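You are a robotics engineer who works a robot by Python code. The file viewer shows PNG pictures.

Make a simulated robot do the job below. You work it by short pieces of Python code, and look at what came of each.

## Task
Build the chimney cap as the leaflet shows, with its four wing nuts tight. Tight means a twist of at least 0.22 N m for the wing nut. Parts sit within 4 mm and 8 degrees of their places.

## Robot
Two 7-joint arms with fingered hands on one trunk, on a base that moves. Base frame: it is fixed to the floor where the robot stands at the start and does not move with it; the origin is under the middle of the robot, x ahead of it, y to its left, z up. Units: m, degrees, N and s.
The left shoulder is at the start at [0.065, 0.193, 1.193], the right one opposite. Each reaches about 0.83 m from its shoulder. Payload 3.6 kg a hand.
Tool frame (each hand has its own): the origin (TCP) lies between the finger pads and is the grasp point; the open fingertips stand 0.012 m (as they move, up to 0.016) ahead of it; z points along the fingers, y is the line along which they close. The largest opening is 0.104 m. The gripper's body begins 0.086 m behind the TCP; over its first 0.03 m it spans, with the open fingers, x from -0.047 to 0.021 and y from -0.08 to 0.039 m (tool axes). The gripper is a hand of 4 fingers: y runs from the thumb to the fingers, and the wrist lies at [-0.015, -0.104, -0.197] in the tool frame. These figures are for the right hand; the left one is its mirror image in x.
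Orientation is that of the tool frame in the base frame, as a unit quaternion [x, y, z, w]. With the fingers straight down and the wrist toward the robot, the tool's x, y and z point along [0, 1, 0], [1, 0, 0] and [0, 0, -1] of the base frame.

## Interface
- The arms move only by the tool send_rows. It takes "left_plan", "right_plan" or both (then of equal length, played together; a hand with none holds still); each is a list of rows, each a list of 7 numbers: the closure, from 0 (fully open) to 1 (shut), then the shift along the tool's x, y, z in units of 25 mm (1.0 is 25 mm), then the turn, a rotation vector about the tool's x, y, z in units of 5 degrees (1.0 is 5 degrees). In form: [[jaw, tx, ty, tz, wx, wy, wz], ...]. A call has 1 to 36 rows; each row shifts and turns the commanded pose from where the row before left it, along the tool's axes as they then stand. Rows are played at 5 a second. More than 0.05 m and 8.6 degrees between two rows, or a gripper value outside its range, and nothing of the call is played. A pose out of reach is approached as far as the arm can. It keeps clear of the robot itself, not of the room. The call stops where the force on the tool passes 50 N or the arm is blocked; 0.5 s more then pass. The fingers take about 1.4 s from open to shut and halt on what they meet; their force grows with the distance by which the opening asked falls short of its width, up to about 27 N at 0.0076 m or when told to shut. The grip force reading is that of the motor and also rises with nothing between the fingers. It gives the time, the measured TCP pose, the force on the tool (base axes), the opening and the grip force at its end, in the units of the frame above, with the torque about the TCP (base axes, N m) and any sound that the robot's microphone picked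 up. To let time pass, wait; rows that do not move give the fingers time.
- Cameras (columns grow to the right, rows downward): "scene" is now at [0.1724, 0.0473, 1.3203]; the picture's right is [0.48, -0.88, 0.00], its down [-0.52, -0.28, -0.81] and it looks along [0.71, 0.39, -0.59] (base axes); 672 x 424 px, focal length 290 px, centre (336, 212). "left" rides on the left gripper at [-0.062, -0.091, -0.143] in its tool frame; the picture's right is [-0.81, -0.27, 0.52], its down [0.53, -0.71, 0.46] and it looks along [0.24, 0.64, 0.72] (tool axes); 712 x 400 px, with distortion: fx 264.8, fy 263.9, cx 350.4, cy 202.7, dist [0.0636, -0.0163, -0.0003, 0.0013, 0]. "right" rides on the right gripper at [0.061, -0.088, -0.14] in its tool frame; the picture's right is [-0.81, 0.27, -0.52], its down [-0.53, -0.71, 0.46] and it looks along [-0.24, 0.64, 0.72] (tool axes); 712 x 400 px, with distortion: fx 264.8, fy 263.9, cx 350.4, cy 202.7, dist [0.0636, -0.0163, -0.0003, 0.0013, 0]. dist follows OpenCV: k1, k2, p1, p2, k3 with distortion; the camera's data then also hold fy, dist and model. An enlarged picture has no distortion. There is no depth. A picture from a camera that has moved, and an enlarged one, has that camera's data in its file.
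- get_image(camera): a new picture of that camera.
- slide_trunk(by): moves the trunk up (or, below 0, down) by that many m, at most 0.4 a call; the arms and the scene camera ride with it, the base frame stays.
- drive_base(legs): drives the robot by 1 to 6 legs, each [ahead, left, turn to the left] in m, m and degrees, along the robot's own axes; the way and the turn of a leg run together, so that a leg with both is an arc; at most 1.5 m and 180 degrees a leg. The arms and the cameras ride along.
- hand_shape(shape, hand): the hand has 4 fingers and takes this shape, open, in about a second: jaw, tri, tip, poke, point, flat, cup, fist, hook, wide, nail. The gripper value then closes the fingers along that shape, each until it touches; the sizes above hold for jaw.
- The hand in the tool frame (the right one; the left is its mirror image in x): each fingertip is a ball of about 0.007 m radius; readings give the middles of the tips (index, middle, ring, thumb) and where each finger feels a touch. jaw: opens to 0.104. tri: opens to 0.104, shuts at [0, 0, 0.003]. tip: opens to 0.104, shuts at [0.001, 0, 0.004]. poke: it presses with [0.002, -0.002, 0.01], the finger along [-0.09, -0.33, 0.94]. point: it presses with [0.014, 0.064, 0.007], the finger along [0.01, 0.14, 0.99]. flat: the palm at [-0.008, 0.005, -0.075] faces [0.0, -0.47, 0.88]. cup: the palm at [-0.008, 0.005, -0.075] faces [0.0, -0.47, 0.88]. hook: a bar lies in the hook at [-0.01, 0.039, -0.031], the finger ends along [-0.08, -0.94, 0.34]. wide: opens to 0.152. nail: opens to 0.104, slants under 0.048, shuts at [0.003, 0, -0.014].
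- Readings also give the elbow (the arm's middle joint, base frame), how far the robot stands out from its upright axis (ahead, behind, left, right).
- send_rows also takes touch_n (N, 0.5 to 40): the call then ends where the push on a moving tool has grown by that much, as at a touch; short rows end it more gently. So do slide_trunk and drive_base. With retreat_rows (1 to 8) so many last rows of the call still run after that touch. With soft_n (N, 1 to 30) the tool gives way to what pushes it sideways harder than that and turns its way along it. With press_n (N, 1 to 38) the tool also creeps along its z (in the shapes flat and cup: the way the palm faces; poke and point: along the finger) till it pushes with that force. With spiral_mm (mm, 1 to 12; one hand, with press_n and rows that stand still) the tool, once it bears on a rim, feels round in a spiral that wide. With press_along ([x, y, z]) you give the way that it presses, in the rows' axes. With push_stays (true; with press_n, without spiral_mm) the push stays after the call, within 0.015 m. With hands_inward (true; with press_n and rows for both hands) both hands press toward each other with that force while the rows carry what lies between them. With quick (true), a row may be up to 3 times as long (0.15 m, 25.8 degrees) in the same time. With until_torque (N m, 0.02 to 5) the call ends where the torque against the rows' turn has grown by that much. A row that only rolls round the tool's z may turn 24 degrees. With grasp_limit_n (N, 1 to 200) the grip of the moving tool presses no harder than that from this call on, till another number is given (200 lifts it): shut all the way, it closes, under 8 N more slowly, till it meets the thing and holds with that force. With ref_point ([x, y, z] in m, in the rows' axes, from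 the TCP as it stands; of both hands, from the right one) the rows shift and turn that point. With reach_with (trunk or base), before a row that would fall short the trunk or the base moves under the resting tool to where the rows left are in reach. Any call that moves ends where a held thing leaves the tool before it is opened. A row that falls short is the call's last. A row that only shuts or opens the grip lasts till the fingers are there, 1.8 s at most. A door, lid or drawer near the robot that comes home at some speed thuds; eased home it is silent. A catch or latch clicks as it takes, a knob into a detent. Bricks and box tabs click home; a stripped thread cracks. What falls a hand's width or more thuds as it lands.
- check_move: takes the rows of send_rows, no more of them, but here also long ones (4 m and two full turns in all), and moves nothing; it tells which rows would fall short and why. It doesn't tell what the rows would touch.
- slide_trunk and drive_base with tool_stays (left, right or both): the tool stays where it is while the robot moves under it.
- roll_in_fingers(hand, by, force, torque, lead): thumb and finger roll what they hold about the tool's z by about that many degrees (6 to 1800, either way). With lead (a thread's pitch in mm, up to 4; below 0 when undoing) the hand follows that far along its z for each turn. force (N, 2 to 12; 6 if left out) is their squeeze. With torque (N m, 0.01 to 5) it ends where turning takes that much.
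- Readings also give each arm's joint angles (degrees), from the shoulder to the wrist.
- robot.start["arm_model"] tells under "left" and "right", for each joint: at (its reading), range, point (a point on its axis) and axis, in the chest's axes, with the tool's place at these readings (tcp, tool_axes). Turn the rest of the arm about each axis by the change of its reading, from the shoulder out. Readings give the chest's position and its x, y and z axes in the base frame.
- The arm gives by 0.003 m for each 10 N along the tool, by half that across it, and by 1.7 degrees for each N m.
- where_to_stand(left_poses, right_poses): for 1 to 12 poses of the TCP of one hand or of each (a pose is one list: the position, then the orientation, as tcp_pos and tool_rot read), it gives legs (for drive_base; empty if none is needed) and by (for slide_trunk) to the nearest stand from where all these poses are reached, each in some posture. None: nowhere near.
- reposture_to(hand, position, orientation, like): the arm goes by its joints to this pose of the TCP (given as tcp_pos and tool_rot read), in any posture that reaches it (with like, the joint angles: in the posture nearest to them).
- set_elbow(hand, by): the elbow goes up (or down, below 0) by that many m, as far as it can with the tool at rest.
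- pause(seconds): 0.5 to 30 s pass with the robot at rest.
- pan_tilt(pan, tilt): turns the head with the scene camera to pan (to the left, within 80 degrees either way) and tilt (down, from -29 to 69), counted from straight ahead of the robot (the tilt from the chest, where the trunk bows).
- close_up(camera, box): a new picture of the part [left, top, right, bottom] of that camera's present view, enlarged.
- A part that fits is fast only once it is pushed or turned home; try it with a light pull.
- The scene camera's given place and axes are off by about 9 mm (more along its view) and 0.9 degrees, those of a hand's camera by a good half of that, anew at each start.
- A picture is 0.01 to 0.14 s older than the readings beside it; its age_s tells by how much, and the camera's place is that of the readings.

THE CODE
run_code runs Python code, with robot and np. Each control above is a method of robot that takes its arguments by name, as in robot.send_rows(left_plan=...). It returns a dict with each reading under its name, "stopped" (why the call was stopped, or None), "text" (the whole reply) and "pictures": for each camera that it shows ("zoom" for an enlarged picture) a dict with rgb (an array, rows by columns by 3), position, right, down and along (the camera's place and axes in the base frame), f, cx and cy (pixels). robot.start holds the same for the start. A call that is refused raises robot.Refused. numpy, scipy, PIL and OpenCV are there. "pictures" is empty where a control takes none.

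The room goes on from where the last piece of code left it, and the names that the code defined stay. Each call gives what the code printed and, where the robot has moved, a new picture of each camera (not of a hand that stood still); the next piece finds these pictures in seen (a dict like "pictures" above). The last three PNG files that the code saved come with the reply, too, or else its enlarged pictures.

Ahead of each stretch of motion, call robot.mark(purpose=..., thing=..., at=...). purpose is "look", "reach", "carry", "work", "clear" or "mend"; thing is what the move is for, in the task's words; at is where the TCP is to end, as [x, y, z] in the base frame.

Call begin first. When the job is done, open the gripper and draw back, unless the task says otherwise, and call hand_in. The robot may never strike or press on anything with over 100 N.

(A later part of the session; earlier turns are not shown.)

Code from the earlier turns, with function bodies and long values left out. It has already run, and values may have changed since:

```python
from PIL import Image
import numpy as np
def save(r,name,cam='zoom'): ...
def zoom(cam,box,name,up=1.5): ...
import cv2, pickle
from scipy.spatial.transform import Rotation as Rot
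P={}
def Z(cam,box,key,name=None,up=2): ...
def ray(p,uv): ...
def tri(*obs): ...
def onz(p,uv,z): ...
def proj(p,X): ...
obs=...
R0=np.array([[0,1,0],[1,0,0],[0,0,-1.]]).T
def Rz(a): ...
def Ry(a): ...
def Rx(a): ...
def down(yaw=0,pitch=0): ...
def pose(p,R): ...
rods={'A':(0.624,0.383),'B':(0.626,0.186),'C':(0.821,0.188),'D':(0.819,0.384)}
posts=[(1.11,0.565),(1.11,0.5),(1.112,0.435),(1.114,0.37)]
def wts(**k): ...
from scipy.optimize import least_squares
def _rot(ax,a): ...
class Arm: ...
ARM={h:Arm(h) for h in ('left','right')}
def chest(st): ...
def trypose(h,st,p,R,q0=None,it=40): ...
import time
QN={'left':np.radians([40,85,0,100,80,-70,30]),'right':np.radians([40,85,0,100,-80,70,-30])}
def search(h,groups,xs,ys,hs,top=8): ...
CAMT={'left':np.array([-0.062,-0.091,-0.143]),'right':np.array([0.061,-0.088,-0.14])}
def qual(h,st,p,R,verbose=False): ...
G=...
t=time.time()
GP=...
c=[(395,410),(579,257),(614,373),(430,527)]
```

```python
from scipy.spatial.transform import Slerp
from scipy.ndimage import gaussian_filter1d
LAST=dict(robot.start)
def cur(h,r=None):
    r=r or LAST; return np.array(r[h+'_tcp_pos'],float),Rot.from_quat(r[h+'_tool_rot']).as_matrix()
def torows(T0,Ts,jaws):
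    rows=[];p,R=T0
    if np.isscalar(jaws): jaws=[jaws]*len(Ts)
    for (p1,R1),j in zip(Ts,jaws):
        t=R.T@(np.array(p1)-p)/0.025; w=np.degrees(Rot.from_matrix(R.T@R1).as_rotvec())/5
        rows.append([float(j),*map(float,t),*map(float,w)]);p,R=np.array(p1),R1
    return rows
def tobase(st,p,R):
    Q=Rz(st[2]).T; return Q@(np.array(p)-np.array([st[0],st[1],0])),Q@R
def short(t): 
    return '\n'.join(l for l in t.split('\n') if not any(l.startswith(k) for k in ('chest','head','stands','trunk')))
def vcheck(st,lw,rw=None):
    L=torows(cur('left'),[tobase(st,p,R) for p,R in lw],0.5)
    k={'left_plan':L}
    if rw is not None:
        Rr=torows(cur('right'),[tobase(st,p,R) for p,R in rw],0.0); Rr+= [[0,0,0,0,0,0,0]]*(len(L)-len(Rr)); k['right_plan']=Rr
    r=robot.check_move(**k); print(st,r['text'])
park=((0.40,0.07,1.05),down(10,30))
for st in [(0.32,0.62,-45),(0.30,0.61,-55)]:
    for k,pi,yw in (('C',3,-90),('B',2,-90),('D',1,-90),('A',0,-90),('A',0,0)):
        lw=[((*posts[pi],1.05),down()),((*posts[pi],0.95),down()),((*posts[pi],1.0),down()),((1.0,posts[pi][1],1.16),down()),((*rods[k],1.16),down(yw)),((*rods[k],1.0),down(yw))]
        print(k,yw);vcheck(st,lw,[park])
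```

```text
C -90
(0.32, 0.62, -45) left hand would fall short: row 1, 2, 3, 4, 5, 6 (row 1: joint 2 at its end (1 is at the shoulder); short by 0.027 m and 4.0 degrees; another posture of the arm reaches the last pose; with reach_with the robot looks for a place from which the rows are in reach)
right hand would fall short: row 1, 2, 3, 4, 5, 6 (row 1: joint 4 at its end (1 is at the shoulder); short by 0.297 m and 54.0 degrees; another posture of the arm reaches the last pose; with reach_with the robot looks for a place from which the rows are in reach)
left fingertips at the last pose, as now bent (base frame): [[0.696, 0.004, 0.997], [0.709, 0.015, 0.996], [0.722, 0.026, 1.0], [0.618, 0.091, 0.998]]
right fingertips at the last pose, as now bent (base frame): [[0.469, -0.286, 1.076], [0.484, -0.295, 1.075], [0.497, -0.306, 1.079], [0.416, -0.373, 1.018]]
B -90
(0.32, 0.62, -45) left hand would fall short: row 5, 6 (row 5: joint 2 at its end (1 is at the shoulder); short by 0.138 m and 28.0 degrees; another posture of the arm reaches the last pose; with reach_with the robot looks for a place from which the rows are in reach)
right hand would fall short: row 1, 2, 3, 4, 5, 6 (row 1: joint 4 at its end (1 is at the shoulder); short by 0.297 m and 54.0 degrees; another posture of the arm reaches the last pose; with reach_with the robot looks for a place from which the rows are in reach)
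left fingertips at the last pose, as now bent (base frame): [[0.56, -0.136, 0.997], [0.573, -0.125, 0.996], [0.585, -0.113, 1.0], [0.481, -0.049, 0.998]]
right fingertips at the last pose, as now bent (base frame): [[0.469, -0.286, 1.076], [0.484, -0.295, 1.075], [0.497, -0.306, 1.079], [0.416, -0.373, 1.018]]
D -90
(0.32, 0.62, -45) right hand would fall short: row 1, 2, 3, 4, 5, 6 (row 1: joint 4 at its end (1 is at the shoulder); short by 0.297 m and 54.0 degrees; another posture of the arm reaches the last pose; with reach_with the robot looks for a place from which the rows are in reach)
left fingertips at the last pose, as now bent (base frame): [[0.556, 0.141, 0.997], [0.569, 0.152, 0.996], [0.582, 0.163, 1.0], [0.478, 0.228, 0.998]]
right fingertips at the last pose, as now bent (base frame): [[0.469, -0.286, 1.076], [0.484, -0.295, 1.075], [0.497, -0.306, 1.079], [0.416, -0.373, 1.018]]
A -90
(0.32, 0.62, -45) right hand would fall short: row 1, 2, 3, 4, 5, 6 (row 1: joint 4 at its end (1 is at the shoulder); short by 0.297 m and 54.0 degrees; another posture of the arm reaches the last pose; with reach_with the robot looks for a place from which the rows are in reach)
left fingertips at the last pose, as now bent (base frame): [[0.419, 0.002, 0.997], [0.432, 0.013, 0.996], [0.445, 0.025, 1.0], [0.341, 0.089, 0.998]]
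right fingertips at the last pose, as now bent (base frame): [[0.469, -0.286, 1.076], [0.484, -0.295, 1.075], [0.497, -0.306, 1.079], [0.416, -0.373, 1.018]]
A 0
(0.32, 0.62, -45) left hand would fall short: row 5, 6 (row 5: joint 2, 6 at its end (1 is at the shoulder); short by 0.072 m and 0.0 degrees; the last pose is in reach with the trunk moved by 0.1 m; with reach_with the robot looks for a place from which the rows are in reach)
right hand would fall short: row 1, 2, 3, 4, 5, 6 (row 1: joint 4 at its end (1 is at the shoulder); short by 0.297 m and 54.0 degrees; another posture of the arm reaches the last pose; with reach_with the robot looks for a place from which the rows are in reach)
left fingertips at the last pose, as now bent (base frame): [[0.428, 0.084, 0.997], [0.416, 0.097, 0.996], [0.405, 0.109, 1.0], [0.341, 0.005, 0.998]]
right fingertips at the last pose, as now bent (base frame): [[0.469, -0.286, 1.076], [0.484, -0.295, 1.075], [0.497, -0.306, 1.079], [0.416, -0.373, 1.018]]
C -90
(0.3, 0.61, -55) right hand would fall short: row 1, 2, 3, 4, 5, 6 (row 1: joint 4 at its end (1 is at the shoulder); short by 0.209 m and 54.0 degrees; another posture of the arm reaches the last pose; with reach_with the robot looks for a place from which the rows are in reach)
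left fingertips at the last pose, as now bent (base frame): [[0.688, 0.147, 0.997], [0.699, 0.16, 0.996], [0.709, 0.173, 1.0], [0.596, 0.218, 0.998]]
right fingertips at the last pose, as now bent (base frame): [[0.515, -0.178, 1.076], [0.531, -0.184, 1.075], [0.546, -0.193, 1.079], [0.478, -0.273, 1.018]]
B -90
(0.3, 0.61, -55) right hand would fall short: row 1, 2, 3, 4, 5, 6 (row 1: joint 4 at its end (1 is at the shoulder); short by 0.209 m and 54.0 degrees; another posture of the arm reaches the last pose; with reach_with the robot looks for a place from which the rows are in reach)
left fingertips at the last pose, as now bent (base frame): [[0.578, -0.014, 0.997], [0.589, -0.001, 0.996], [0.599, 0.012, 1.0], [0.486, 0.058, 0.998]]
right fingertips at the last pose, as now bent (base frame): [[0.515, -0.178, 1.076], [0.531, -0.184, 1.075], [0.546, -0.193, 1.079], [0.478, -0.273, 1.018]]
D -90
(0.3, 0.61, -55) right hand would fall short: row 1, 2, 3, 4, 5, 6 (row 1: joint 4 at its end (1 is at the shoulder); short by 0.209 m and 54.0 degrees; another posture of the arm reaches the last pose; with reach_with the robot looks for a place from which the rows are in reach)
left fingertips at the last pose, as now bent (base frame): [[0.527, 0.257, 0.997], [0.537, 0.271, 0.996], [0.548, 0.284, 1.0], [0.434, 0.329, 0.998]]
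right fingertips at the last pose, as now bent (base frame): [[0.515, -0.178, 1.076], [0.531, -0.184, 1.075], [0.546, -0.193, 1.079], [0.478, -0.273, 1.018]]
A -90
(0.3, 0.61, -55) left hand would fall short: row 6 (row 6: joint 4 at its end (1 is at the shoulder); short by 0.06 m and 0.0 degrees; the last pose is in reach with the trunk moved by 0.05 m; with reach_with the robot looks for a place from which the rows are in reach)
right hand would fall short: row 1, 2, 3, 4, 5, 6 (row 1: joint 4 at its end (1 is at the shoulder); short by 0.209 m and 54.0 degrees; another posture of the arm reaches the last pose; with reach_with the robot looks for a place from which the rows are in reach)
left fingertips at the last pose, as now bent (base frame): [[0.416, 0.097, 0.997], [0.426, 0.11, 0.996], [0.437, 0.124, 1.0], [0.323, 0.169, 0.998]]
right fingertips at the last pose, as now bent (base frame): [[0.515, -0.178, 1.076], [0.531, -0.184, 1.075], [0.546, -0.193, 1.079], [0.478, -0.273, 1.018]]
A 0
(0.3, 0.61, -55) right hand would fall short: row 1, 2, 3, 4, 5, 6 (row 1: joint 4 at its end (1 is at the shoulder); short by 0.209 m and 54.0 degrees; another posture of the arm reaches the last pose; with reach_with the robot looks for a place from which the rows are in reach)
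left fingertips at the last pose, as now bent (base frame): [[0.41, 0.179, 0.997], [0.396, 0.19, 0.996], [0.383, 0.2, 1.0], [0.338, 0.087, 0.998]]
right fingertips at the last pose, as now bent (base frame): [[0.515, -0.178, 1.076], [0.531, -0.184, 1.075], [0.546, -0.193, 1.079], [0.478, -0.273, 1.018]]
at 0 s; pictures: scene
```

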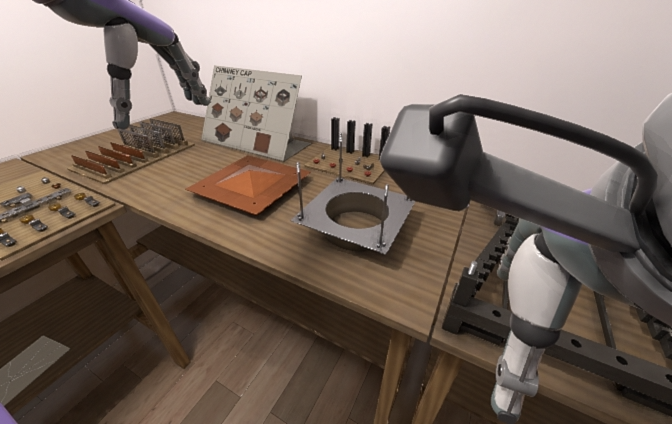

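```python
def brief(t): return ' | '.join(l for l in t.split('\n') if 'fingertips' not in l)
def lin(T0,T1,n):
    s=Slerp([0,1],Rot.from_matrix([T0[1],T1[1]]))
    return [(np.array(T0[0])+(np.array(T1[0])-np.array(T0[0]))*u,s(u).as_matrix()) for u in np.linspace(0,1,n+1)[1:]]
st=(0.30,0.61,-55)
def handcam(h,p,R):
    c=robot.start['pictures'][h]; p0,Rt=cur(h,robot.start)
    d=dict(c); d.pop('rgb')
    d['position']=np.array(p)+R@(Rt.T@(c['position']-p0))
    for k in ('right','down','along'): d[k]=R@Rt.T@c[k]
    return d
for pk in [((0.40,0.07,1.05),down(10,30)),((0.40,0.05,1.08),down(0,25)),((0.38,0.05,1.10),down(-5,20)),((0.42,0.0,1.1),down(10,20)),((0.40,0.03,1.18),down(10,10)),((0.36,0.08,1.1),down(-10,25))]:
    T=tobase(st,*pk)
    r=robot.check_move(right_plan=torows(cur('right'),lin(cur('right'),T,12),0));print(pk[0],T[0],brief(r['text']))
    c=handcam('right',*pk)
    print('   ',[proj(c,(*rods[k],1.06)).round() for k in 'ABCD'])
    q,e,pts,m=trypose('right',st,*pk,q0=ARM['right'].at,it=80);print('   ',np.degrees(q).round(),e,m)
```

```text
(0.4, 0.07, 1.05) [ 0.4997 -0.2278  1.05  ] right hand would fall short: row 3, 9, 10, 11, 12 (row 3: joint 4 at its end (1 is at the shoulder); short by 0.006 m and 2.0 degrees; another posture of the arm reaches the last pose; with reach_with the robot looks for a place from which the rows are in reach)
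    [array([184.,  30.]), array([309., 126.]), array([333., 124.]), array([254.,  62.])]
    [  58.   36.    9.   98.  -87.   91. -172.] 0.17842660540936825 0.0
(0.4, 0.05, 1.08) [ 0.5161 -0.2393  1.08  ] right hand would fall short: row 10, 11, 12 (row 10: joint 7 at its end (1 is at the shoulder); short by 0.022 m and 5.0 degrees; another posture of the arm reaches the last pose; with reach_with the robot looks for a place from which the rows are in reach)
    [array([ 96., -13.]), array([263., 105.]), array([294.,  92.]), array([194.,  17.])]
    [  61.   48.   -1.  103.  -88.   80. -172.] 0.13411632588515923 0.0
(0.38, 0.05, 1.1) [ 0.5046 -0.2557  1.1   ] right hand would fall short: row 10, 11, 12 (row 10: joint 7 at its end (1 is at the shoulder); short by 0.012 m and 2.0 degrees; another posture of the arm reaches the last pose; with reach_with the robot looks for a place from which the rows are in reach)
    [array([ 69., -28.]), array([251.,  93.]), array([282.,  70.]), array([172., -11.])]
    [  64.   55.   -4.  106.  -87.   79. -172.] 0.10379074889848458 0.0
(0.42, 0.0, 1.1) [ 0.5685 -0.2516  1.1   ] right hand would fall short: row 9, 10, 11, 12 (row 9: joint 7 at its end (1 is at the shoulder); short by 0.028 m and 6.0 degrees; another posture of the arm reaches the last pose; with reach_with the robot looks for a place from which the rows are in reach)
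    [array([121., -11.]), array([258.,  98.]), array([309.,  91.]), array([224.,  20.])]
    [  86.   42.  -16.   74.  -86.   92. -172.] 0.18930893699622087 0.0
(0.4, 0.03, 1.18) [ 0.5325 -0.2508  1.18  ] right hand would fall short: row 9, 10, 11, 12 (row 9: joint 7 at its end (1 is at the shoulder); short by 0.016 m and 3.0 degrees; another posture of the arm reaches the last pose; with reach_with the robot looks for a place from which the rows are in reach)
    [array([161.,  33.]), array([276., 128.]), array([325.,  99.]), array([248.,  31.])]
    [ 101.   46.  -27.   79.  -83.  100. -172.] 0.1428299823685778 0.0
(0.36, 0.08, 1.1) [ 0.4686 -0.2548  1.1   ] right hand would fall short: row 4, 5, 6, 7 (row 4: joint 4 at its end (1 is at the shoulder); short by 0.023 m and 4.0 degrees; another posture of the arm reaches the last pose; with reach_with the robot looks for a place from which the rows are in reach)
    [array([66., -5.]), array([251., 109.]), array([269.,  84.]), array([156.,   6.])]
    [  92.   90.  -57.  118.  -63.   39. -172.] 0.11877217917285672 0.0
at 0 s; pictures: scene
```

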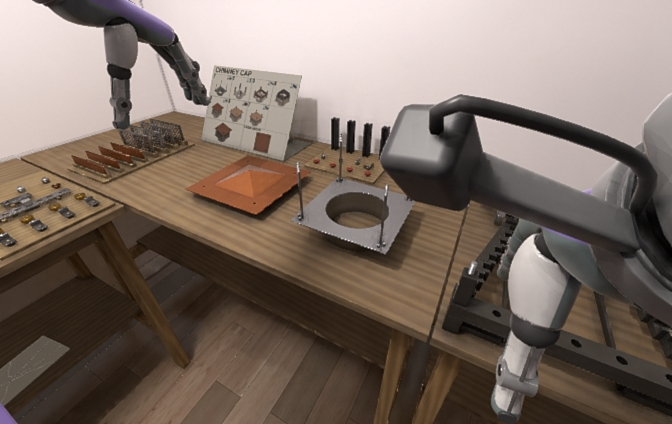

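```python
def track(h,st,Ts,q0):
    q=q0;mm=999;ee=0
    for p,R in Ts:
        q,e,pts,m=trypose(h,st,p,R,q0=q,it=14);mm=min(mm,m);ee=max(ee,e)
    return q,ee,m,pts
def toworld(st,p,R): return Rz(st[2])@np.array(p)+np.array([st[0],st[1],0]),Rz(st[2])@R
rng=np.random.default_rng(0);out=[]
T0=cur('right')
for i in range(4000):
    p=np.array([rng.uniform(0.35,0.6),rng.uniform(-0.35,-0.15),rng.uniform(1.0,1.15)])
    ang=(rng.uniform(-10,45),rng.uniform(0,40),rng.uniform(0,70))
    R=Rz(ang[0])@Ry(-ang[1])@Rx(ang[2])@R0
    pw,Rw=toworld(st,p,R)
    if pw[0]>0.45: continue
    c=handcam('right',pw,Rw)
    ok=True
    for k in 'ABCD':
        for z in (0.99,1.09):
            X=np.array((*rods[k],z))
            if (X-c['position'])@c['along']<0.05: ok=False;break
            u=proj(c,X)
            if not(15<u[0]<335 and 15<u[1]<385) or (u[0]>280 and u[1]>250): ok=False
    if not ok: continue
    q,e,m,pts=track('right',(0,0,0),lin(T0,(p,R),5),ARM['right'].at)
    if e<0.003: out.append((round(m),p.round(2),np.round(ang),np.degrees(q).round(),c['position'].round(2),pw.round(2)))
out.sort(key=lambda o:-o[0]);print(len(out))
for o in out[:12]:print(o)
```

```text
38
(24, array([ 0.45, -0.18,  1.14]), array([20.,  4., 26.]), array([ 109.,   74.,  -60.,  120.,  -79.,   63., -145.]), array([0.33, 0.19, 1.28]), array([0.41, 0.14, 1.14]))
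(21, array([ 0.46, -0.15,  1.13]), array([17.,  3., 53.]), array([  90.,   76.,  -52.,  116.,  -59.,   46., -151.]), array([0.32, 0.15, 1.26]), array([0.44, 0.15, 1.13]))
(21, array([ 0.44, -0.19,  1.14]), array([21.,  6., 27.]), array([ 106.,   80.,  -57.,  121.,  -73.,   61., -151.]), array([0.3 , 0.19, 1.28]), array([0.39, 0.14, 1.14]))
(19, array([ 0.4 , -0.16,  1.15]), array([30.,  0., 18.]), array([ 114.,   71.,  -58.,  125.,  -76.,   74., -146.]), array([0.33, 0.24, 1.3 ]), array([0.4 , 0.19, 1.15]))
(18, array([ 0.44, -0.18,  1.14]), array([ 6.,  4., 53.]), array([  97.,   89.,  -62.,  126.,  -64.,   36., -140.]), array([0.29, 0.18, 1.26]), array([0.41, 0.15, 1.14]))
(18, array([ 0.43, -0.17,  1.04]), array([19.,  1., 38.]), array([  94.,   83.,  -68.,  124.,  -72.,   42., -154.]), array([0.31, 0.19, 1.19]), array([0.4 , 0.16, 1.04]))
(17, array([ 0.41, -0.2 ,  1.14]), array([17.,  6., 32.]), array([ 104.,   88.,  -59.,  127.,  -69.,   54., -150.]), array([0.27, 0.2 , 1.28]), array([0.37, 0.16, 1.14]))
(17, array([ 0.42, -0.21,  1.14]), array([23.,  4., 28.]), array([ 105.,   83.,  -55.,  121.,  -68.,   63., -155.]), array([0.28, 0.19, 1.29]), array([0.37, 0.15, 1.14]))
(17, array([ 0.43, -0.15,  1.12]), array([13.,  2., 43.]), array([ 100.,   81.,  -61.,  127.,  -74.,   46., -136.]), array([0.32, 0.19, 1.26]), array([0.42, 0.17, 1.12]))
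(15, array([ 0.45, -0.16,  1.08]), array([ 9.,  9., 44.]), array([  96.,   85.,  -69.,  129.,  -83.,   30., -138.]), array([0.31, 0.2 , 1.21]), array([0.43, 0.15, 1.08]))
(15, array([ 0.4 , -0.18,  1.15]), array([10.,  0., 54.]), array([ 100.,   93.,  -62.,  129.,  -55.,   41., -144.]), array([0.27, 0.2 , 1.28]), array([0.38, 0.19, 1.15]))
(14, array([ 0.42, -0.2 ,  1.11]), array([22., 11., 26.]), array([ 103.,   88.,  -63.,  128.,  -74.,   47., -158.]), array([0.28, 0.21, 1.24]), array([0.38, 0.15, 1.11]))
at 0 s; pictures: none, as the robot has not moved
```

```python
print('leaflet TR',tri(('s',(303,76)),('l',(225,106))))
print('leaflet BR',onz('s',(284,161),0.838),'BL',onz('s',(201,141),0.838))
PARK=(np.array([0.45,-0.18,1.12]),Rz(18)@Ry(-3)@Rx(42)@R0)
def vcheck(st,lw,n=4,show=True):
    Ts=[];T=cur('left')
    for p,R in lw:
        T1=tobase(st,p,R);Ts+=lin(T,T1,n);T=T1
    L=torows(cur('left'),Ts,0.5)
    Rr=torows(cur('right'),lin(cur('right'),PARK,n),0.0); Rr+= [[0,0,0,0,0,0,0]]*(len(L)-len(Rr))
    r=robot.check_move(left_plan=L,right_plan=Rr); print('  ',brief(r['text'])[:230])
for st in [(0.30,0.61,-55),(0.29,0.60,-58)]:
    print(st)
    for k,pi,yw in (('C',3,-90),('B',2,-90),('D',1,-90),('D',1,0),('A',0,0)):
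        lw=[((1.12,posts[pi][1],1.05),down()),((1.125,posts[pi][1],0.945),down()),((1.12,posts[pi][1],1.0),down()),((1.0,posts[pi][1],1.16),down()),((*rods[k],1.17),down(yw)),((*rods[k],1.0),down(yw))]
        print(k,yw,end='');vcheck(st,lw)
for st in [(0.30,0.61,-55),(0.30,0.61,-35),(0.30,0.61,-30)]:
    print(st)
    for x,tg,yw in ((0.86,(0.82,0.285),0),(0.555,(0.625,0.285),0),(0.7,(0.72,0.187),-90),(0.7,(0.72,0.383),-90)):
        lw=[((x,1.21,1.05),down()),((x,1.21,0.885),down()),((x,1.21,1.05),down()),((0.8,0.7,1.14),down()),((*tg,1.13),down(yw)),((*tg,0.935),down(yw))]
        print(x,tg,end='');vcheck(st,lw)
```

```text
leaflet TR (array([1.0981, 0.693 , 1.1051]), array([0.0014, 0.0014]))
leaflet BR [0.9411 0.6938 0.838 ] BL [0.9237 1.1199 0.838 ]
(0.3, 0.61, -55)
C -90   every row is in reach
B -90   every row is in reach
D -90   every row is in reach
D 0   every row is in reach
A 0   every row is in reach
(0.29, 0.6, -58)
C -90   every row is in reach
B -90   every row is in reach
D -90   every row is in reach
D 0   every row is in reach
A 0   every row is in reach
(0.3, 0.61, -55)
0.86 (0.82, 0.285)   left hand would fall short: row 4, 5, 6, 7, 8, 9, 10, 11, 12, 18, 19, 20, 21, 22 (row 4: joint 1, 3 at its end (1 is at the shoulder); short by 0.02 m and 1.0 degrees; another posture of the arm reaches the last pose; with reach_w
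0.555 (0.625, 0.285)   left hand would fall short: row 17, 18, 19, 20, 21, 22, 23, 24 (row 17: joint 4 at its end (1 is at the shoulder); short by 0.085 m and 0.0 degrees; the last pose is in reach with the trunk moved by 0.05 m; with reach_with the rob
0.7 (0.72, 0.187)   every row is in reach
0.7 (0.72, 0.383)   every row is in reach
(0.3, 0.61, -35)
0.86 (0.82, 0.285)   left hand would fall short: row 19, 20, 21, 22, 23, 24 (row 19: joint 2 at its end (1 is at the shoulder); short by 0.017 m and 0.0 degrees; another posture of the arm reaches the last pose; with reach_with the robot looks for a p
0.555 (0.625, 0.285)   left hand would fall short: row 15, 16, 19, 20, 21, 22, 23, 24 (row 15: joint 4 at its end (1 is at the shoulder); short by 0.035 m and 0.0 degrees; the last pose is in reach with the trunk moved by 0.05 m; with reach_with the rob
0.7 (0.72, 0.187)   every row is in reach
0.7 (0.72, 0.383)   every row is in reach
(0.3, 0.61, -30)
0.86 (0.82, 0.285)   left hand would fall short: row 19, 20, 21, 22, 23, 24 (row 19: joint 2 at its end (1 is at the shoulder); short by 0.055 m and 0.0 degrees; the last pose is in reach with the trunk moved by -0.05 m; with reach_with the robot look
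0.555 (0.625, 0.285)   left hand would fall short: row 19, 20, 21, 22, 23, 24 (row 19: joint 2 at its end (1 is at the shoulder); short by 0.097 m and 0.0 degrees; the last pose is in reach with the trunk moved by 0.05 m; with reach_with the robot looks
0.7 (0.72, 0.187)   every row is in reach
0.7 (0.72, 0.383)   every row is in reach
at 0 s; pictures: scene
```

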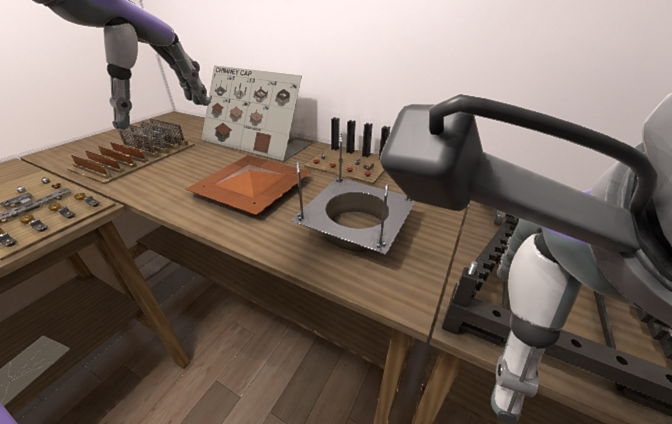

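```python
for key,cam,box in [('s0a','scene',[285,150,360,235]),('s0b','scene',[345,175,425,260]),('s0c','scene',[305,110,405,190]),('s0d','scene',[180,150,315,220]),
                    ('l0a','left',[440,22,550,150]),('l0b','left',[370,130,470,220]),('l0c','left',[285,58,400,175]),('r0a','right',[85,0,200,60]),('r0b','right',[215,20,315,130])]:
    Z(cam,box,key)
def upd(r,pr=True):
    global LAST
    if 'left_tcp_pos' in r or 'right_tcp_pos' in r: LAST={**LAST,**{k:v for k,v in r.items() if k!='pictures'}}
    if pr: print(r['text'])
    return r
robot.mark(purpose='reach',thing='posts',at=[0.90,0.52,1.2])
r=upd(robot.drive_base(legs=[[0.30,0.60,0],[0,0,-56]]))
r=upd(robot.pan_tilt(pan=35,tilt=38),False); print(r['text'][-200:])
```

```text
clock: 8.0
left_tcp_pos: [0.8907, 0.4787, 1.2005]
left_tool_rot: [0.957, 0.291, 0.0, -0.002]
left_ft_force: [0.3, 0.4, -0.2]
left_torque: [0.01, 0.02, -0.01]
left_width: 0.1037
left_finger_force: 0.1
left_shape: jaw
left_fingertips: [[-0.0057, 0.0574, 0.003], [0.0117, 0.0586, 0.0045], [0.0285, 0.0599, 0.0005], [0.0006, -0.0586, 0.0016]]
left_joint angles: [47.2, 96.7, 13.0, 104.8, 95.4, -85.6, 16.3]
left_elbow: [0.7553, 0.804, 1.2433]
right_tcp_pos: [0.4887, 0.2876, 1.1201]
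right_tool_rot: [0.957, 0.29, 0.0, 0.0]
right_ft_force: [0.8, -0.7, -0.1]
right_torque: [0.04, 0.03, -0.01]
right_width: 0.1034
right_finger_force: 0.0
right_shape: jaw
right_fingertips: [[0.0061, 0.0575, 0.0032], [-0.0112, 0.059, 0.0041], [-0.0283, 0.059, 0.0002], [0.0003, -0.0589, 0.0022]]
right_joint angles: [128.9, 22.8, -71.3, 135.6, -100.0, 111.6, -72.8]
right_elbow: [0.2519, 0.1327, 1.2695]
trunk travel left (down, up): [-0.425, 0.111]
robot x, y, heading: [0.2933, 0.5869, -56.4]
stands out: [0.495, 0.26, 0.564, 0.359]
chest position: [0.3229, 0.5464, 1.2015]
chest axes: [[0.4989, -0.7474, -0.4387], [0.8318, 0.5551, 0.0002], [0.2434, -0.365, 0.8986]]
head pan, tilt: [28.9, 36.1]
]
stands out: [0.495, 0.26, 0.564, 0.359]
chest position: [0.323, 0.5467, 1.2015]
chest axes: [[0.499, -0.7474, -0.4386], [0.8317, 0.5552, 0.0], [0.2435, -0.3648, 0.8987]]
head pan, tilt: [35.1, 37.9]
at 9 s; pictures: scene, right, left, 086_zoom.png, 087_zoom.png, 088_zoom.png
```

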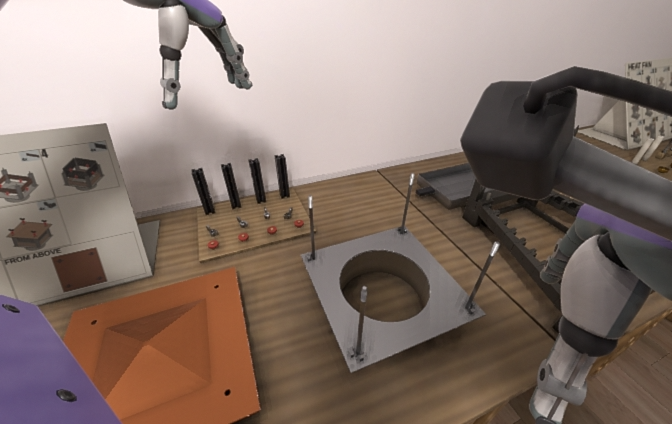

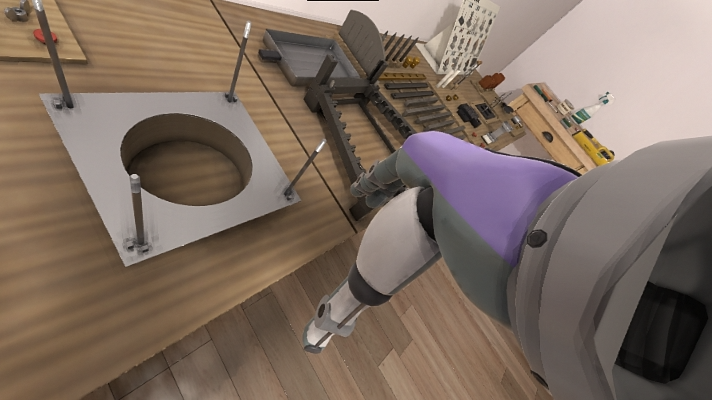

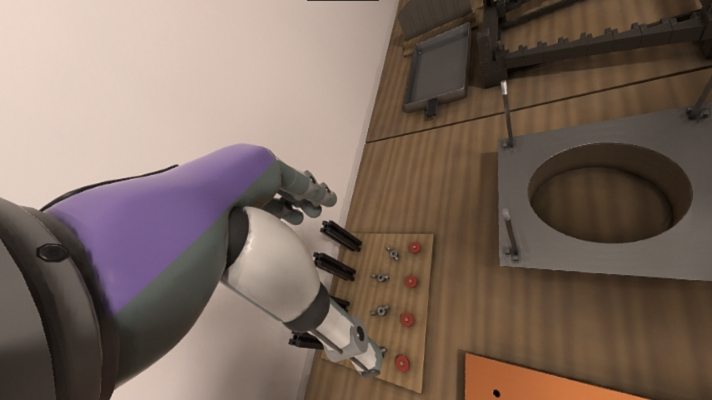

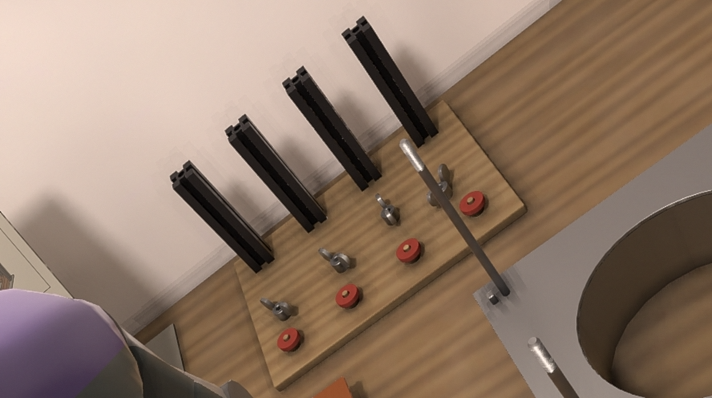

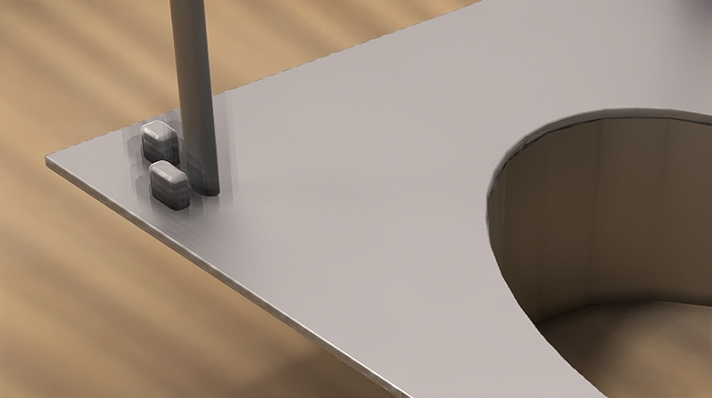

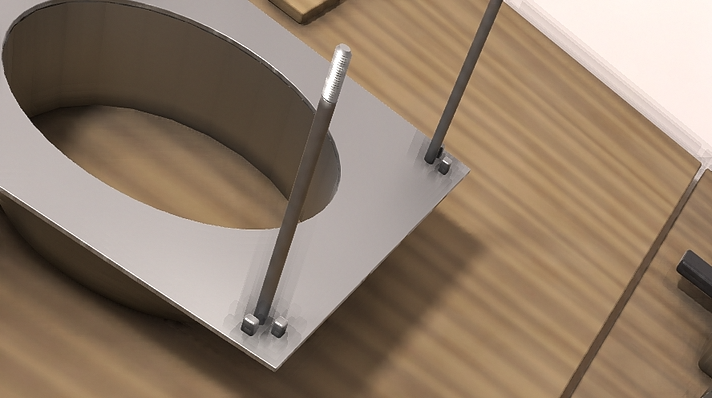

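```python
from PIL import ImageDraw
STAND=1
for k in P:
    P[k].setdefault('stand',0)
    if 'cam' not in P[k]:
        d={c:np.linalg.norm(P[k]['position']-robot.start['pictures'][c]['position']) for c in ('scene','left','right')}
        P[k]['cam']=min(d,key=d.get)
CAL={c:np.zeros(6) for c in ('scene','left','right')}   # mount error: shift(3), rotvec(3) in camera axes
SCAL={0:np.zeros(3),1:np.zeros(3)}
def campose(p,cal=None,scal=None):
    cal=cal or CAL; scal=scal or SCAL
    R=np.array([p['right'],p['down'],p['along']]).T
    U,_,Vt=np.linalg.svd(R);R=U@Vt
    c=cal[p['cam']]; o=np.array(p['position'])+R@c[:3]; R=R@Rot.from_rotvec(c[3:]).as_matrix()
    s=scal.get(p['stand'],np.zeros(3)); Q=_rot((0,0,1),s[2]); c0=np.array([0.72,0.285,0])
    return Q@(o-c0)+c0+np.array([s[0],s[1],0]),Q@R
def normxy(p,uv):
    up=p.get('up',1);u,v=(uv[0]+0.5)/up-0.5,(uv[1]+0.5)/up-0.5
    if p.get('dist') is not None:
        K=np.array([[p['f'],0,p['cx']],[0,p.get('fy',p['f']),p['cy']],[0,0,1]])
        return cv2.undistortPoints(np.array([[[u,v]]],float),K,np.array(p['dist'],float))[0,0]
    return np.array([(u-p['cx'])/p['f'],(v-p['cy'])/p['f']])
def ray(p,uv):
    if isinstance(p,str): p=P[p]
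    o,R=campose(p);d=R@np.r_[normxy(p,uv),1];return o,d/np.linalg.norm(d)
def proj(p,X,pose=None):
    if isinstance(p,str): p=P[p]
    o,R=pose or campose(p);q=(np.array(X,float)-o)@R;x=q[...,0]/q[...,2];y=q[...,1]/q[...,2];up=p.get('up',1)
    if p.get('dist') is not None:
        k1,k2,p1,p2,k3=p['dist']; r2=x*x+y*y; s=1+k1*r2+k2*r2*r2
        x,y=x*s+2*p1*x*y+p2*(r2+2*x*x), y*s+p1*(r2+2*y*y)+2*p2*x*y
    return (np.stack([p['cx']+p['f']*x,p['cy']+p.get('fy',p['f'])*y],-1)+0.5)*up-0.5
def Z(cam,box,key,name=None,up=2):
    r=robot.close_up(camera=cam,box=[float(b) for b in box])
    p=dict(r['pictures']['zoom']); p.update(up=up,cam=cam,stand=STAND); P[key]=p
    if cam!='scene': p['T']=cur(cam)
    if name:
        im=Image.fromarray(p['rgb']); im=im.resize((int(im.width*up),int(im.height*up)),Image.LANCZOS); im.save(name)
    return p
def full(cam,key=None):
    p=dict(robot.get_image(camera=cam)['pictures'][cam]);p.update(cam=cam,stand=STAND,up=1)
    if key:P[key]=p
    return p
def zat(cam,X,half,key,name=None,up=2,f=None):
    f=f or full(cam);u=proj(f,X);H,W=f['rgb'].shape[:2];hy=half*H/W
    cx=np.clip(u[0],half,W-half);cy=np.clip(u[1],hy,H-hy)
    return Z(cam,[cx-half,cy-hy,cx+half,cy+hy],key,name,up)
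TILES={}
def gam(a,g):
    return a if g==1 else (255*(a/255.)**g).astype(np.uint8)
def tile(p,X,size=336,mm=30):
    # square crop, about mm wide, centred on the prediction of X
    p=dict(p);p['up']=1;o,R=campose(p);depth=(np.array(X)-o)@R[:,2]
    s=size/(mm*1e-3*p['f']/depth);u=proj(p,X)
    M=np.array([[s,0,size/2-s*u[0]],[0,s,size/2-s*u[1]]])
    q=dict(p);q['rgb']=cv2.warpAffine(p['rgb'],M,(size,size),flags=cv2.INTER_CUBIC)
    q['f']=p['f']*s;q['cx']=s*p['cx']+M[0,2];q['cy']=s*p['cy']+M[1,2];return q
def montage(items,name,mk,size=336,cols=4,mm=30,g=1):
    # items: (feature, picture or camera name)
    fs={};rows=(len(items)+cols-1)//cols;im=Image.new('RGB',(cols*size,rows*size));d=ImageDraw.Draw(im);TILES[mk]=[]
    for i,(n,src) in enumerate(items):
        X=F[n]
        if src in CAL:
            if src not in fs: fs[src]=full(src)
            p=zat(src,X,50,'_t',f=fs[src])
        else: p=P[src]
        q=tile(p,X,size,mm);ox,oy=(i%cols)*size,(i//cols)*size
        im.paste(Image.fromarray(gam(q['rgb'],g)),(ox,oy));q['cx']+=ox;q['cy']+=oy;TILES[mk].append((n,q))
        c=size//2
        for a,b in (((c-14,c),(c-6,c)),((c+6,c),(c+14,c)),((c,c-14),(c,c-6)),((c,c+6),(c,c+14))): d.line([ox+a[0],oy+a[1],ox+b[0],oy+b[1]],fill=(0,255,0))
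        d.text((ox+4,oy+4),f'{i} {n} {src} ({ox+c},{oy+c})',fill=(0,255,255));d.rectangle([ox,oy,ox+size,oy+size],outline=(0,0,0))
    im.save(name)
F={'Atip':(0.624,0.383,1.047),'Btip':(0.626,0.186,1.047),'Ctip':(0.821,0.188,1.047),'Dtip':(0.819,0.384,1.047),
   'Acor':(0.604,0.402,0.897),'Bcor':(0.606,0.165,0.897),'Ccor':(0.842,0.167,0.897),'Dcor':(0.84,0.404,0.897),
   'w1':(0.98,0.566,0.858),'w2':(0.982,0.501,0.858),'w3':(0.984,0.435,0.858),'w4':(0.986,0.369,0.858),
   'p1':(1.12,0.568,0.972),'p2':(1.121,0.502,0.972),'p3':(1.122,0.436,0.972),'p4':(1.123,0.37,0.972),'hFR':(0.845,0.566,0.866),'hNR':(0.65,0.566,0.866)}
F={k:np.array(v) for k,v in F.items()}
base=['Atip','Btip','Ctip','Dtip','Acor','Bcor','Ccor','Dcor']
montage([(n,'scene') for n in base+['w1','w4','p1','p4']],'a.png','m1',mm=50)
montage([(n,'right') for n in ['Atip','Btip','Ctip','Acor','Bcor','Ccor','Dcor','w4']]+[(n,'scene') for n in ['hFR','hNR','p3','w3']],'b.png','m2',mm=50)
montage([(n,'left') for n in ['Ctip','Dtip','Ccor','Dcor','w1','w2','w3','w4','p1','p3','p4','hFR']],'c.png','m3',mm=50)
```

```text
at 9 s; pictures: a.png, b.png, c.png
```

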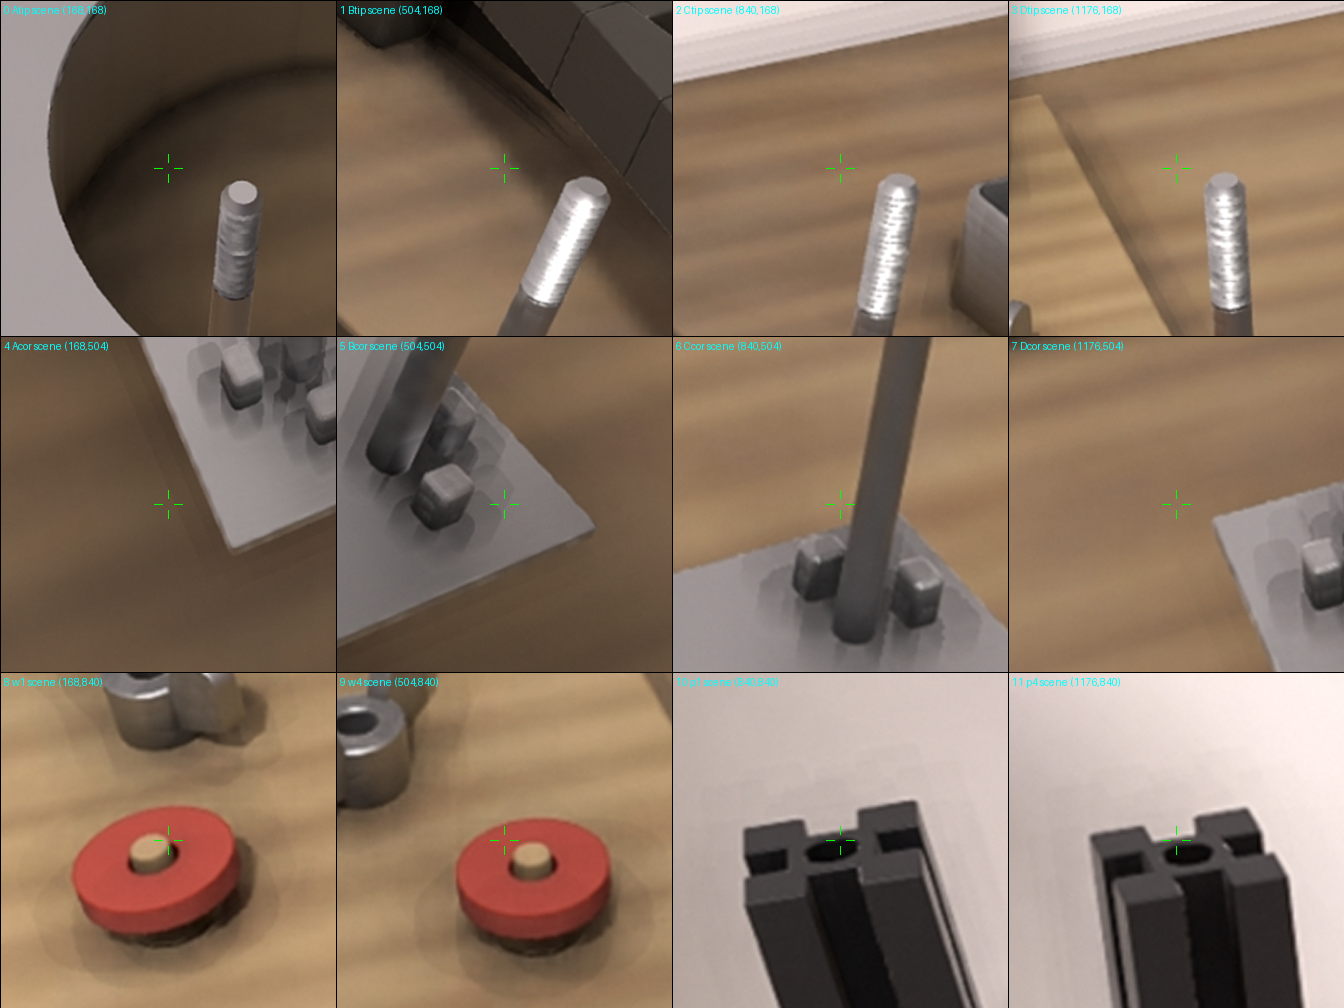

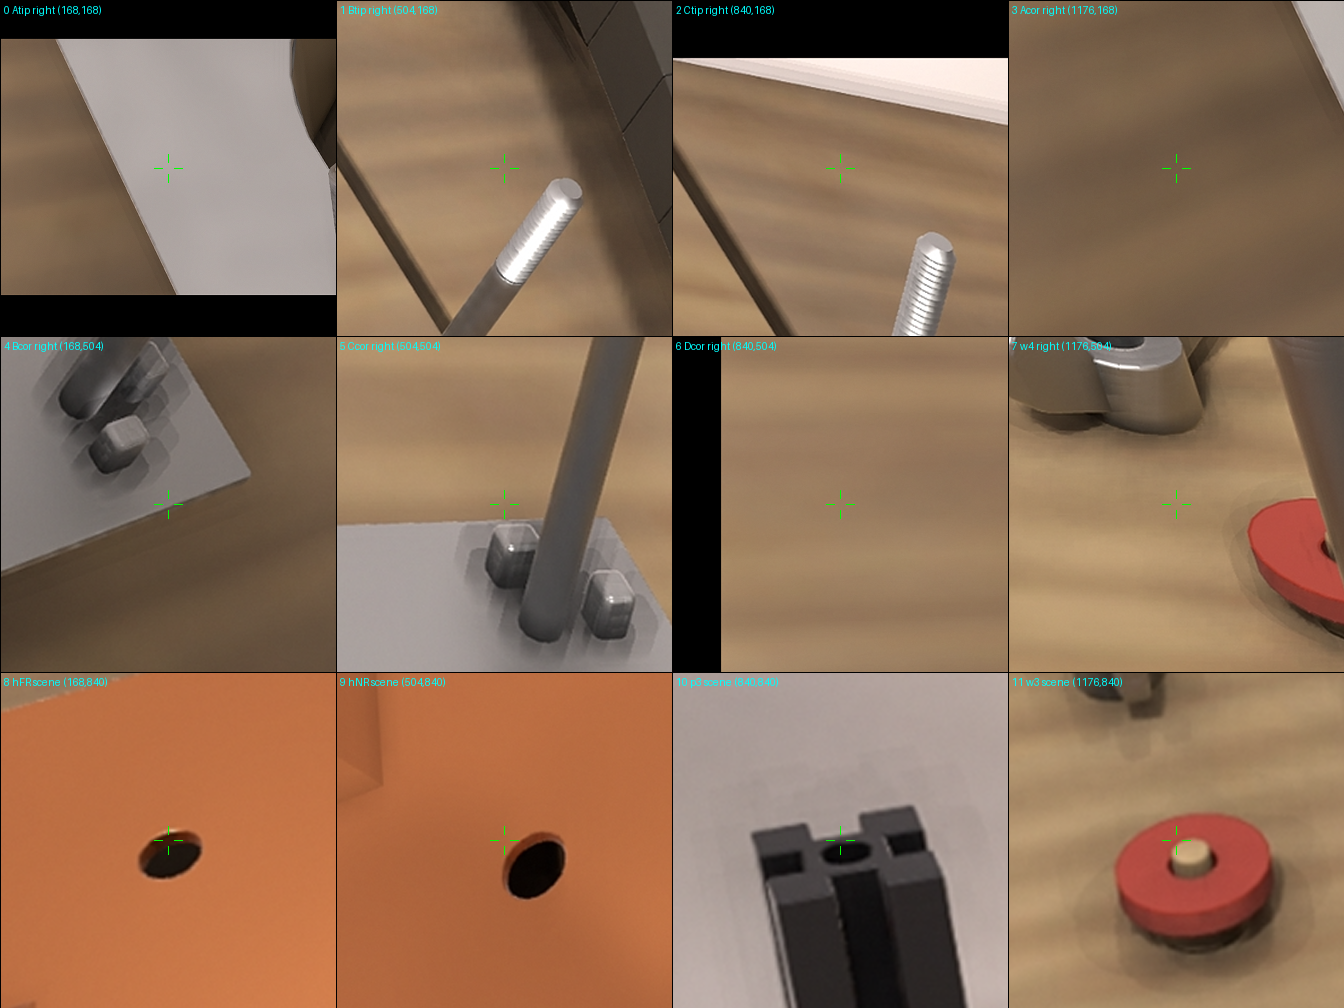

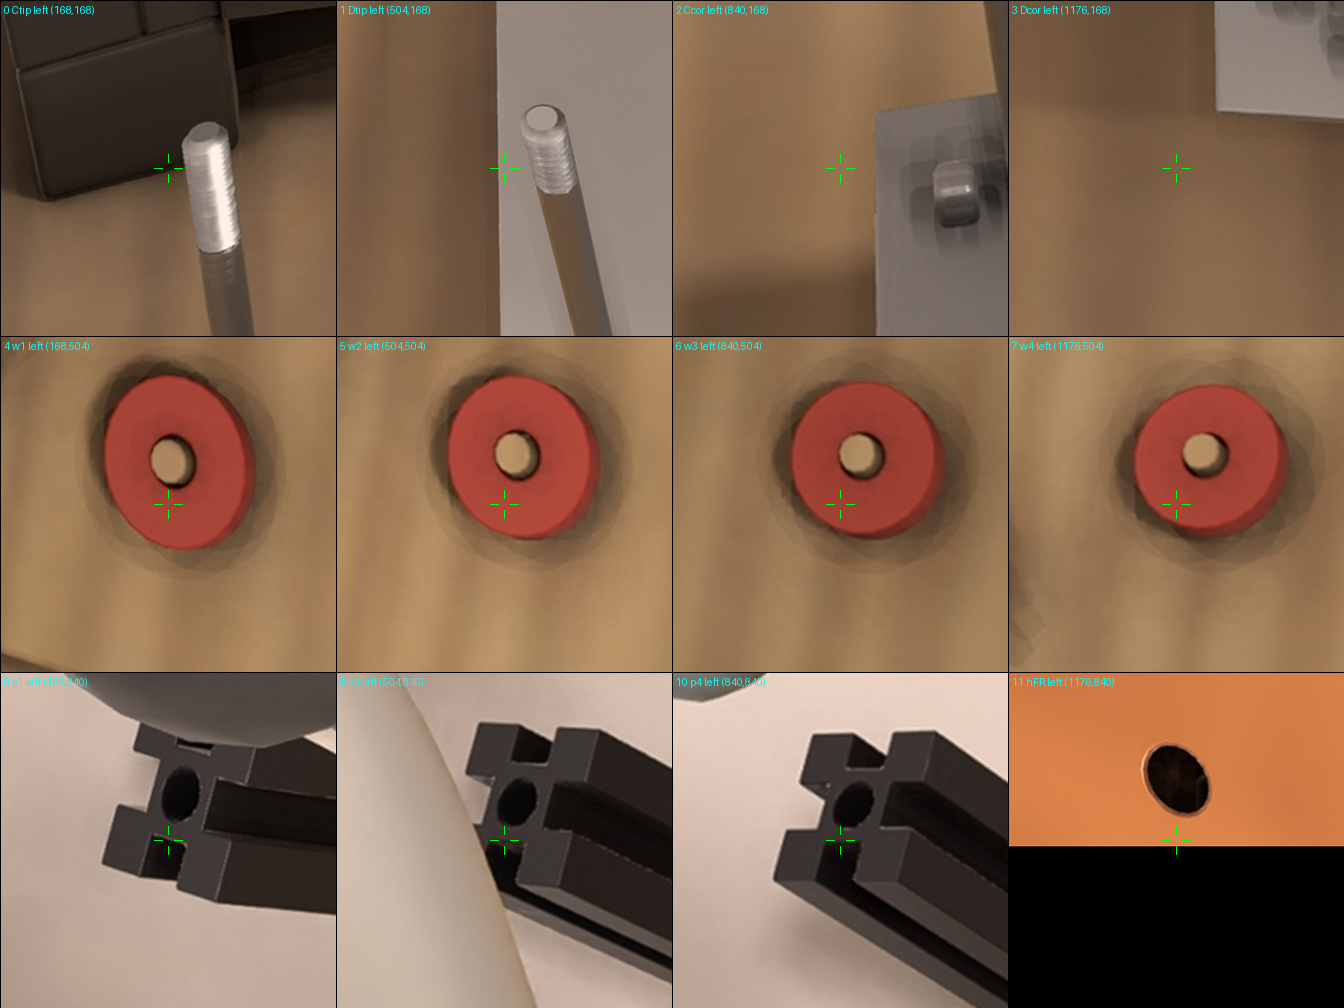

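```python
OBS=[]
def addobs(n,p,uv,s=0.3):
    if isinstance(p,str): p=P[p]
    q={k:v for k,v in p.items() if k!='rgb'}
    OBS.append((n,q,normxy(p,uv),s))
def rd(mk,d,s=0.3):
    for i,uv in d.items(): addobs(TILES[mk][i][0],TILES[mk][i][1],uv,s)
rd('m1',{0:(242,192),1:(590,187),2:(901,181),3:(1225,180),4:(232,548),5:(595,528),7:(1213,521),8:(148,848),9:(531,853),10:(832,850),11:(1187,852)})
rd('m2',{1:(567,189),2:(936,241),4:(251,473),5:(607,518),8:(170,854),9:(534,865),10:(847,852),11:(1190,849)})
rd('m3',{0:(205,133),1:(542,118),2:(875,113),3:(1217,110),4:(169,461),5:(513,454),6:(857,454),7:(1202,452),8:(181,794),9:(517,802),10:(853,804),11:(1176,779)})
for n,o in obs.items():
    if n in F:
        for k,uv in o: addobs(n,k,uv,1.5)
addobs('p1','L3',(502,390),0.5);addobs('p1','S5',(394,335),0.5);addobs('p2','S5',(910,425),0.5);addobs('p2','L1',(505,257),1.5);addobs('p3','L1',(614,168),1.5);addobs('p4','L1',(726,74),1.5)
addobs('hFR','S1',(1101,315),1);addobs('hNR','S1',(715,599),1);addobs('hFR','L0',(228,640),1.5)
FIXS=1
def extra(Fd): return []
def BA(verbose=True):
    names=sorted({o[0] for o in OBS});cams=list(CAL);sts=[s for s in SCAL if s!=FIXS]
    x0=np.concatenate([CAL[c] for c in cams]+[SCAL[s] for s in sts]+[F[n] for n in names])
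    On=np.array([o[1]['position'] for o in OBS]);Rn=np.array([Rot.from_matrix(np.array([o[1]['right'],o[1]['down'],o[1]['along']]).T).as_matrix() for o in OBS])
    ci=np.array([cams.index(o[1]['cam']) for o in OBS]);si=np.array([sts.index(o[1]['stand']) if o[1]['stand'] in sts else len(sts) for o in OBS]);ni=np.array([names.index(o[0]) for o in OBS])
    xy=np.array([o[2] for o in OBS]);sg=np.array([o[3] for o in OBS]);F0=np.array([F[n] for n in names]);c0=np.array([0.72,0.285,0])
    pri=np.array([[0.006]*3+[0.01]*3 if c=='scene' else [0.004]*3+[0.006]*3 for c in cams])
    def un(x): return x[:18].reshape(3,6),np.vstack([x[18:18+3*len(sts)].reshape(-1,3),SCAL[FIXS]]),x[18+3*len(sts):].reshape(-1,3)
    def err(x):
        C,Sx,X=un(x)
        o=On+np.einsum('nij,nj->ni',Rn,C[ci,:3]);R=Rn@Rot.from_rotvec(C[:,3:]).as_matrix()[ci]
        Q=Rot.from_rotvec(np.c_[np.zeros((len(Sx),2)),Sx[:,2]]).as_matrix()[si]
        o=np.einsum('nij,nj->ni',Q,o-c0)+c0+np.c_[Sx[si,:2],np.zeros(len(si))];R=Q@R
        q=np.einsum('nji,nj->ni',R,X[ni]-o)
        return (q[:,:2]-xy*q[:,2:])*1000
    def res(x):
        C,Sx,X=un(x)
        return np.r_[(err(x)/sg[:,None]).ravel(),(C/pri).ravel(),(Sx[:-1]/[0.02,0.02,0.02]).ravel(),((X-F0)/0.05).ravel(),extra(dict(zip(names,X)))]
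    s=least_squares(res,x0,loss='soft_l1',f_scale=2.0,x_scale=0.001)
    C,Sx,X=un(s.x)
    for c,v in zip(cams,C):CAL[c]=v.copy()
    for k,v in zip(sts,Sx):SCAL[k]=v.copy()
    for n,v in zip(names,X):F[n]=v.copy()
    e=err(s.x);cov=np.linalg.inv(s.jac.T@s.jac);sd=np.sqrt(np.diag(cov))*1000
    if verbose:
        for i,c in enumerate(cams):print(c,(CAL[c][:3]*1000).round(1),np.degrees(CAL[c][3:]).round(2),'sd',sd[6*i:6*i+3].round(1))
        for k in sts:print('stand',k,(SCAL[k][:2]*1000).round(1),np.degrees(SCAL[k][2]).round(2))
        for i,n in enumerate(names):print(n,F[n].round(4),sd[18+3*len(sts)+3*i:][:3].round(1),end=' ;\n' if i%2 else ' ; ')
        print('\nrms of fine obs',np.sqrt((e[sg<=0.5]**2).mean()).round(2))
        for o,v in zip(OBS,e):
            if np.linalg.norm(v)>2.5*o[3]:print('  big',o[0],o[1]['cam'],o[1]['stand'],v.round(1))
BA()
montage([(n,'right') for n in ['Atip','Acor','Dcor']]+[('p2','scene'),('w2','scene'),('Btip','left'),('Atip','s0a'),('Dtip','s0c'),('Btip','s0b'),('Acor','s0a'),('Bcor','s0b'),('w1','s0c')],'a.png','m1',mm=40)
montage([('Btip','l0a'),('Ctip','l0a'),('Bcor','l0a'),('Ccor','l0a'),('Atip','l0b'),('Acor','l0b'),('Dtip','l0c'),('Dcor','l0c'),('Acor','r0a'),('Btip','r0b'),('Bcor','r0b'),('Ccor','r0b')],'b.png','m2',mm=40)
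```

```text
scene [ 1.7  0.7 16.9] [ 0.47  0.15 -0.15] sd [3.  2.8 3.4]
left [ 1.6 -3.2  3.4] [-0.2  -0.05 -0.19] sd [3.5 2.8 3.3]
right [ -2.3  -1.7 -10.7] [-0.08  0.04 -0.14] sd [2.9 2.7 3.6]
stand 0 [ 2.4 -8.8] 0.0
Acor [0.602  0.3902 0.9055] [2.6 3.1 5.6] ; Atip [0.6225 0.3704 1.0477] [2.8 3.2 4.4] ;
Bcor [0.6056 0.1589 0.9055] [2.9 4.7 5.5] ; Btip [0.625  0.1792 1.0479] [2.9 4.5 4.3] ;
Ccor [0.8377 0.1619 0.9047] [4.2 4.6 5.6] ; Ctip [0.8175 0.1814 1.0474] [3.9 4.4 4.2] ;
Dcor [0.834  0.3936 0.9044] [4.  3.1 5.5] ; Dtip [0.8144 0.3731 1.0476] [3.7 3.2 4.2] ;
hFR [0.8438 0.5539 0.8713] [4.  3.2 5.8] ; hNR [0.6515 0.55   0.8722] [2.8 3.2 6.1] ;
p1 [1.1185 0.5588 0.9711] [6.8 3.7 5. ] ; p2 [1.1187 0.493  0.9714] [8.3 4.2 5.3] ;
p3 [1.1207 0.4276 0.971 ] [6.8 3.5 5. ] ; p4 [1.1213 0.3623 0.9715] [6.8 3.7 4.9] ;
w1 [0.9773 0.5567 0.8636] [5.3 3.4 5.9] ; w2 [0.9784 0.4911 0.8636] [5.4 3.3 6.1] ;
w3 [0.9793 0.4256 0.8642] [5.4 3.3 5.9] ; w4 [0.9802 0.3601 0.8641] [5.4 3.4 5.9] ;

rms of fine obs 0.09
at 9 s; pictures: a.png, b.png
```

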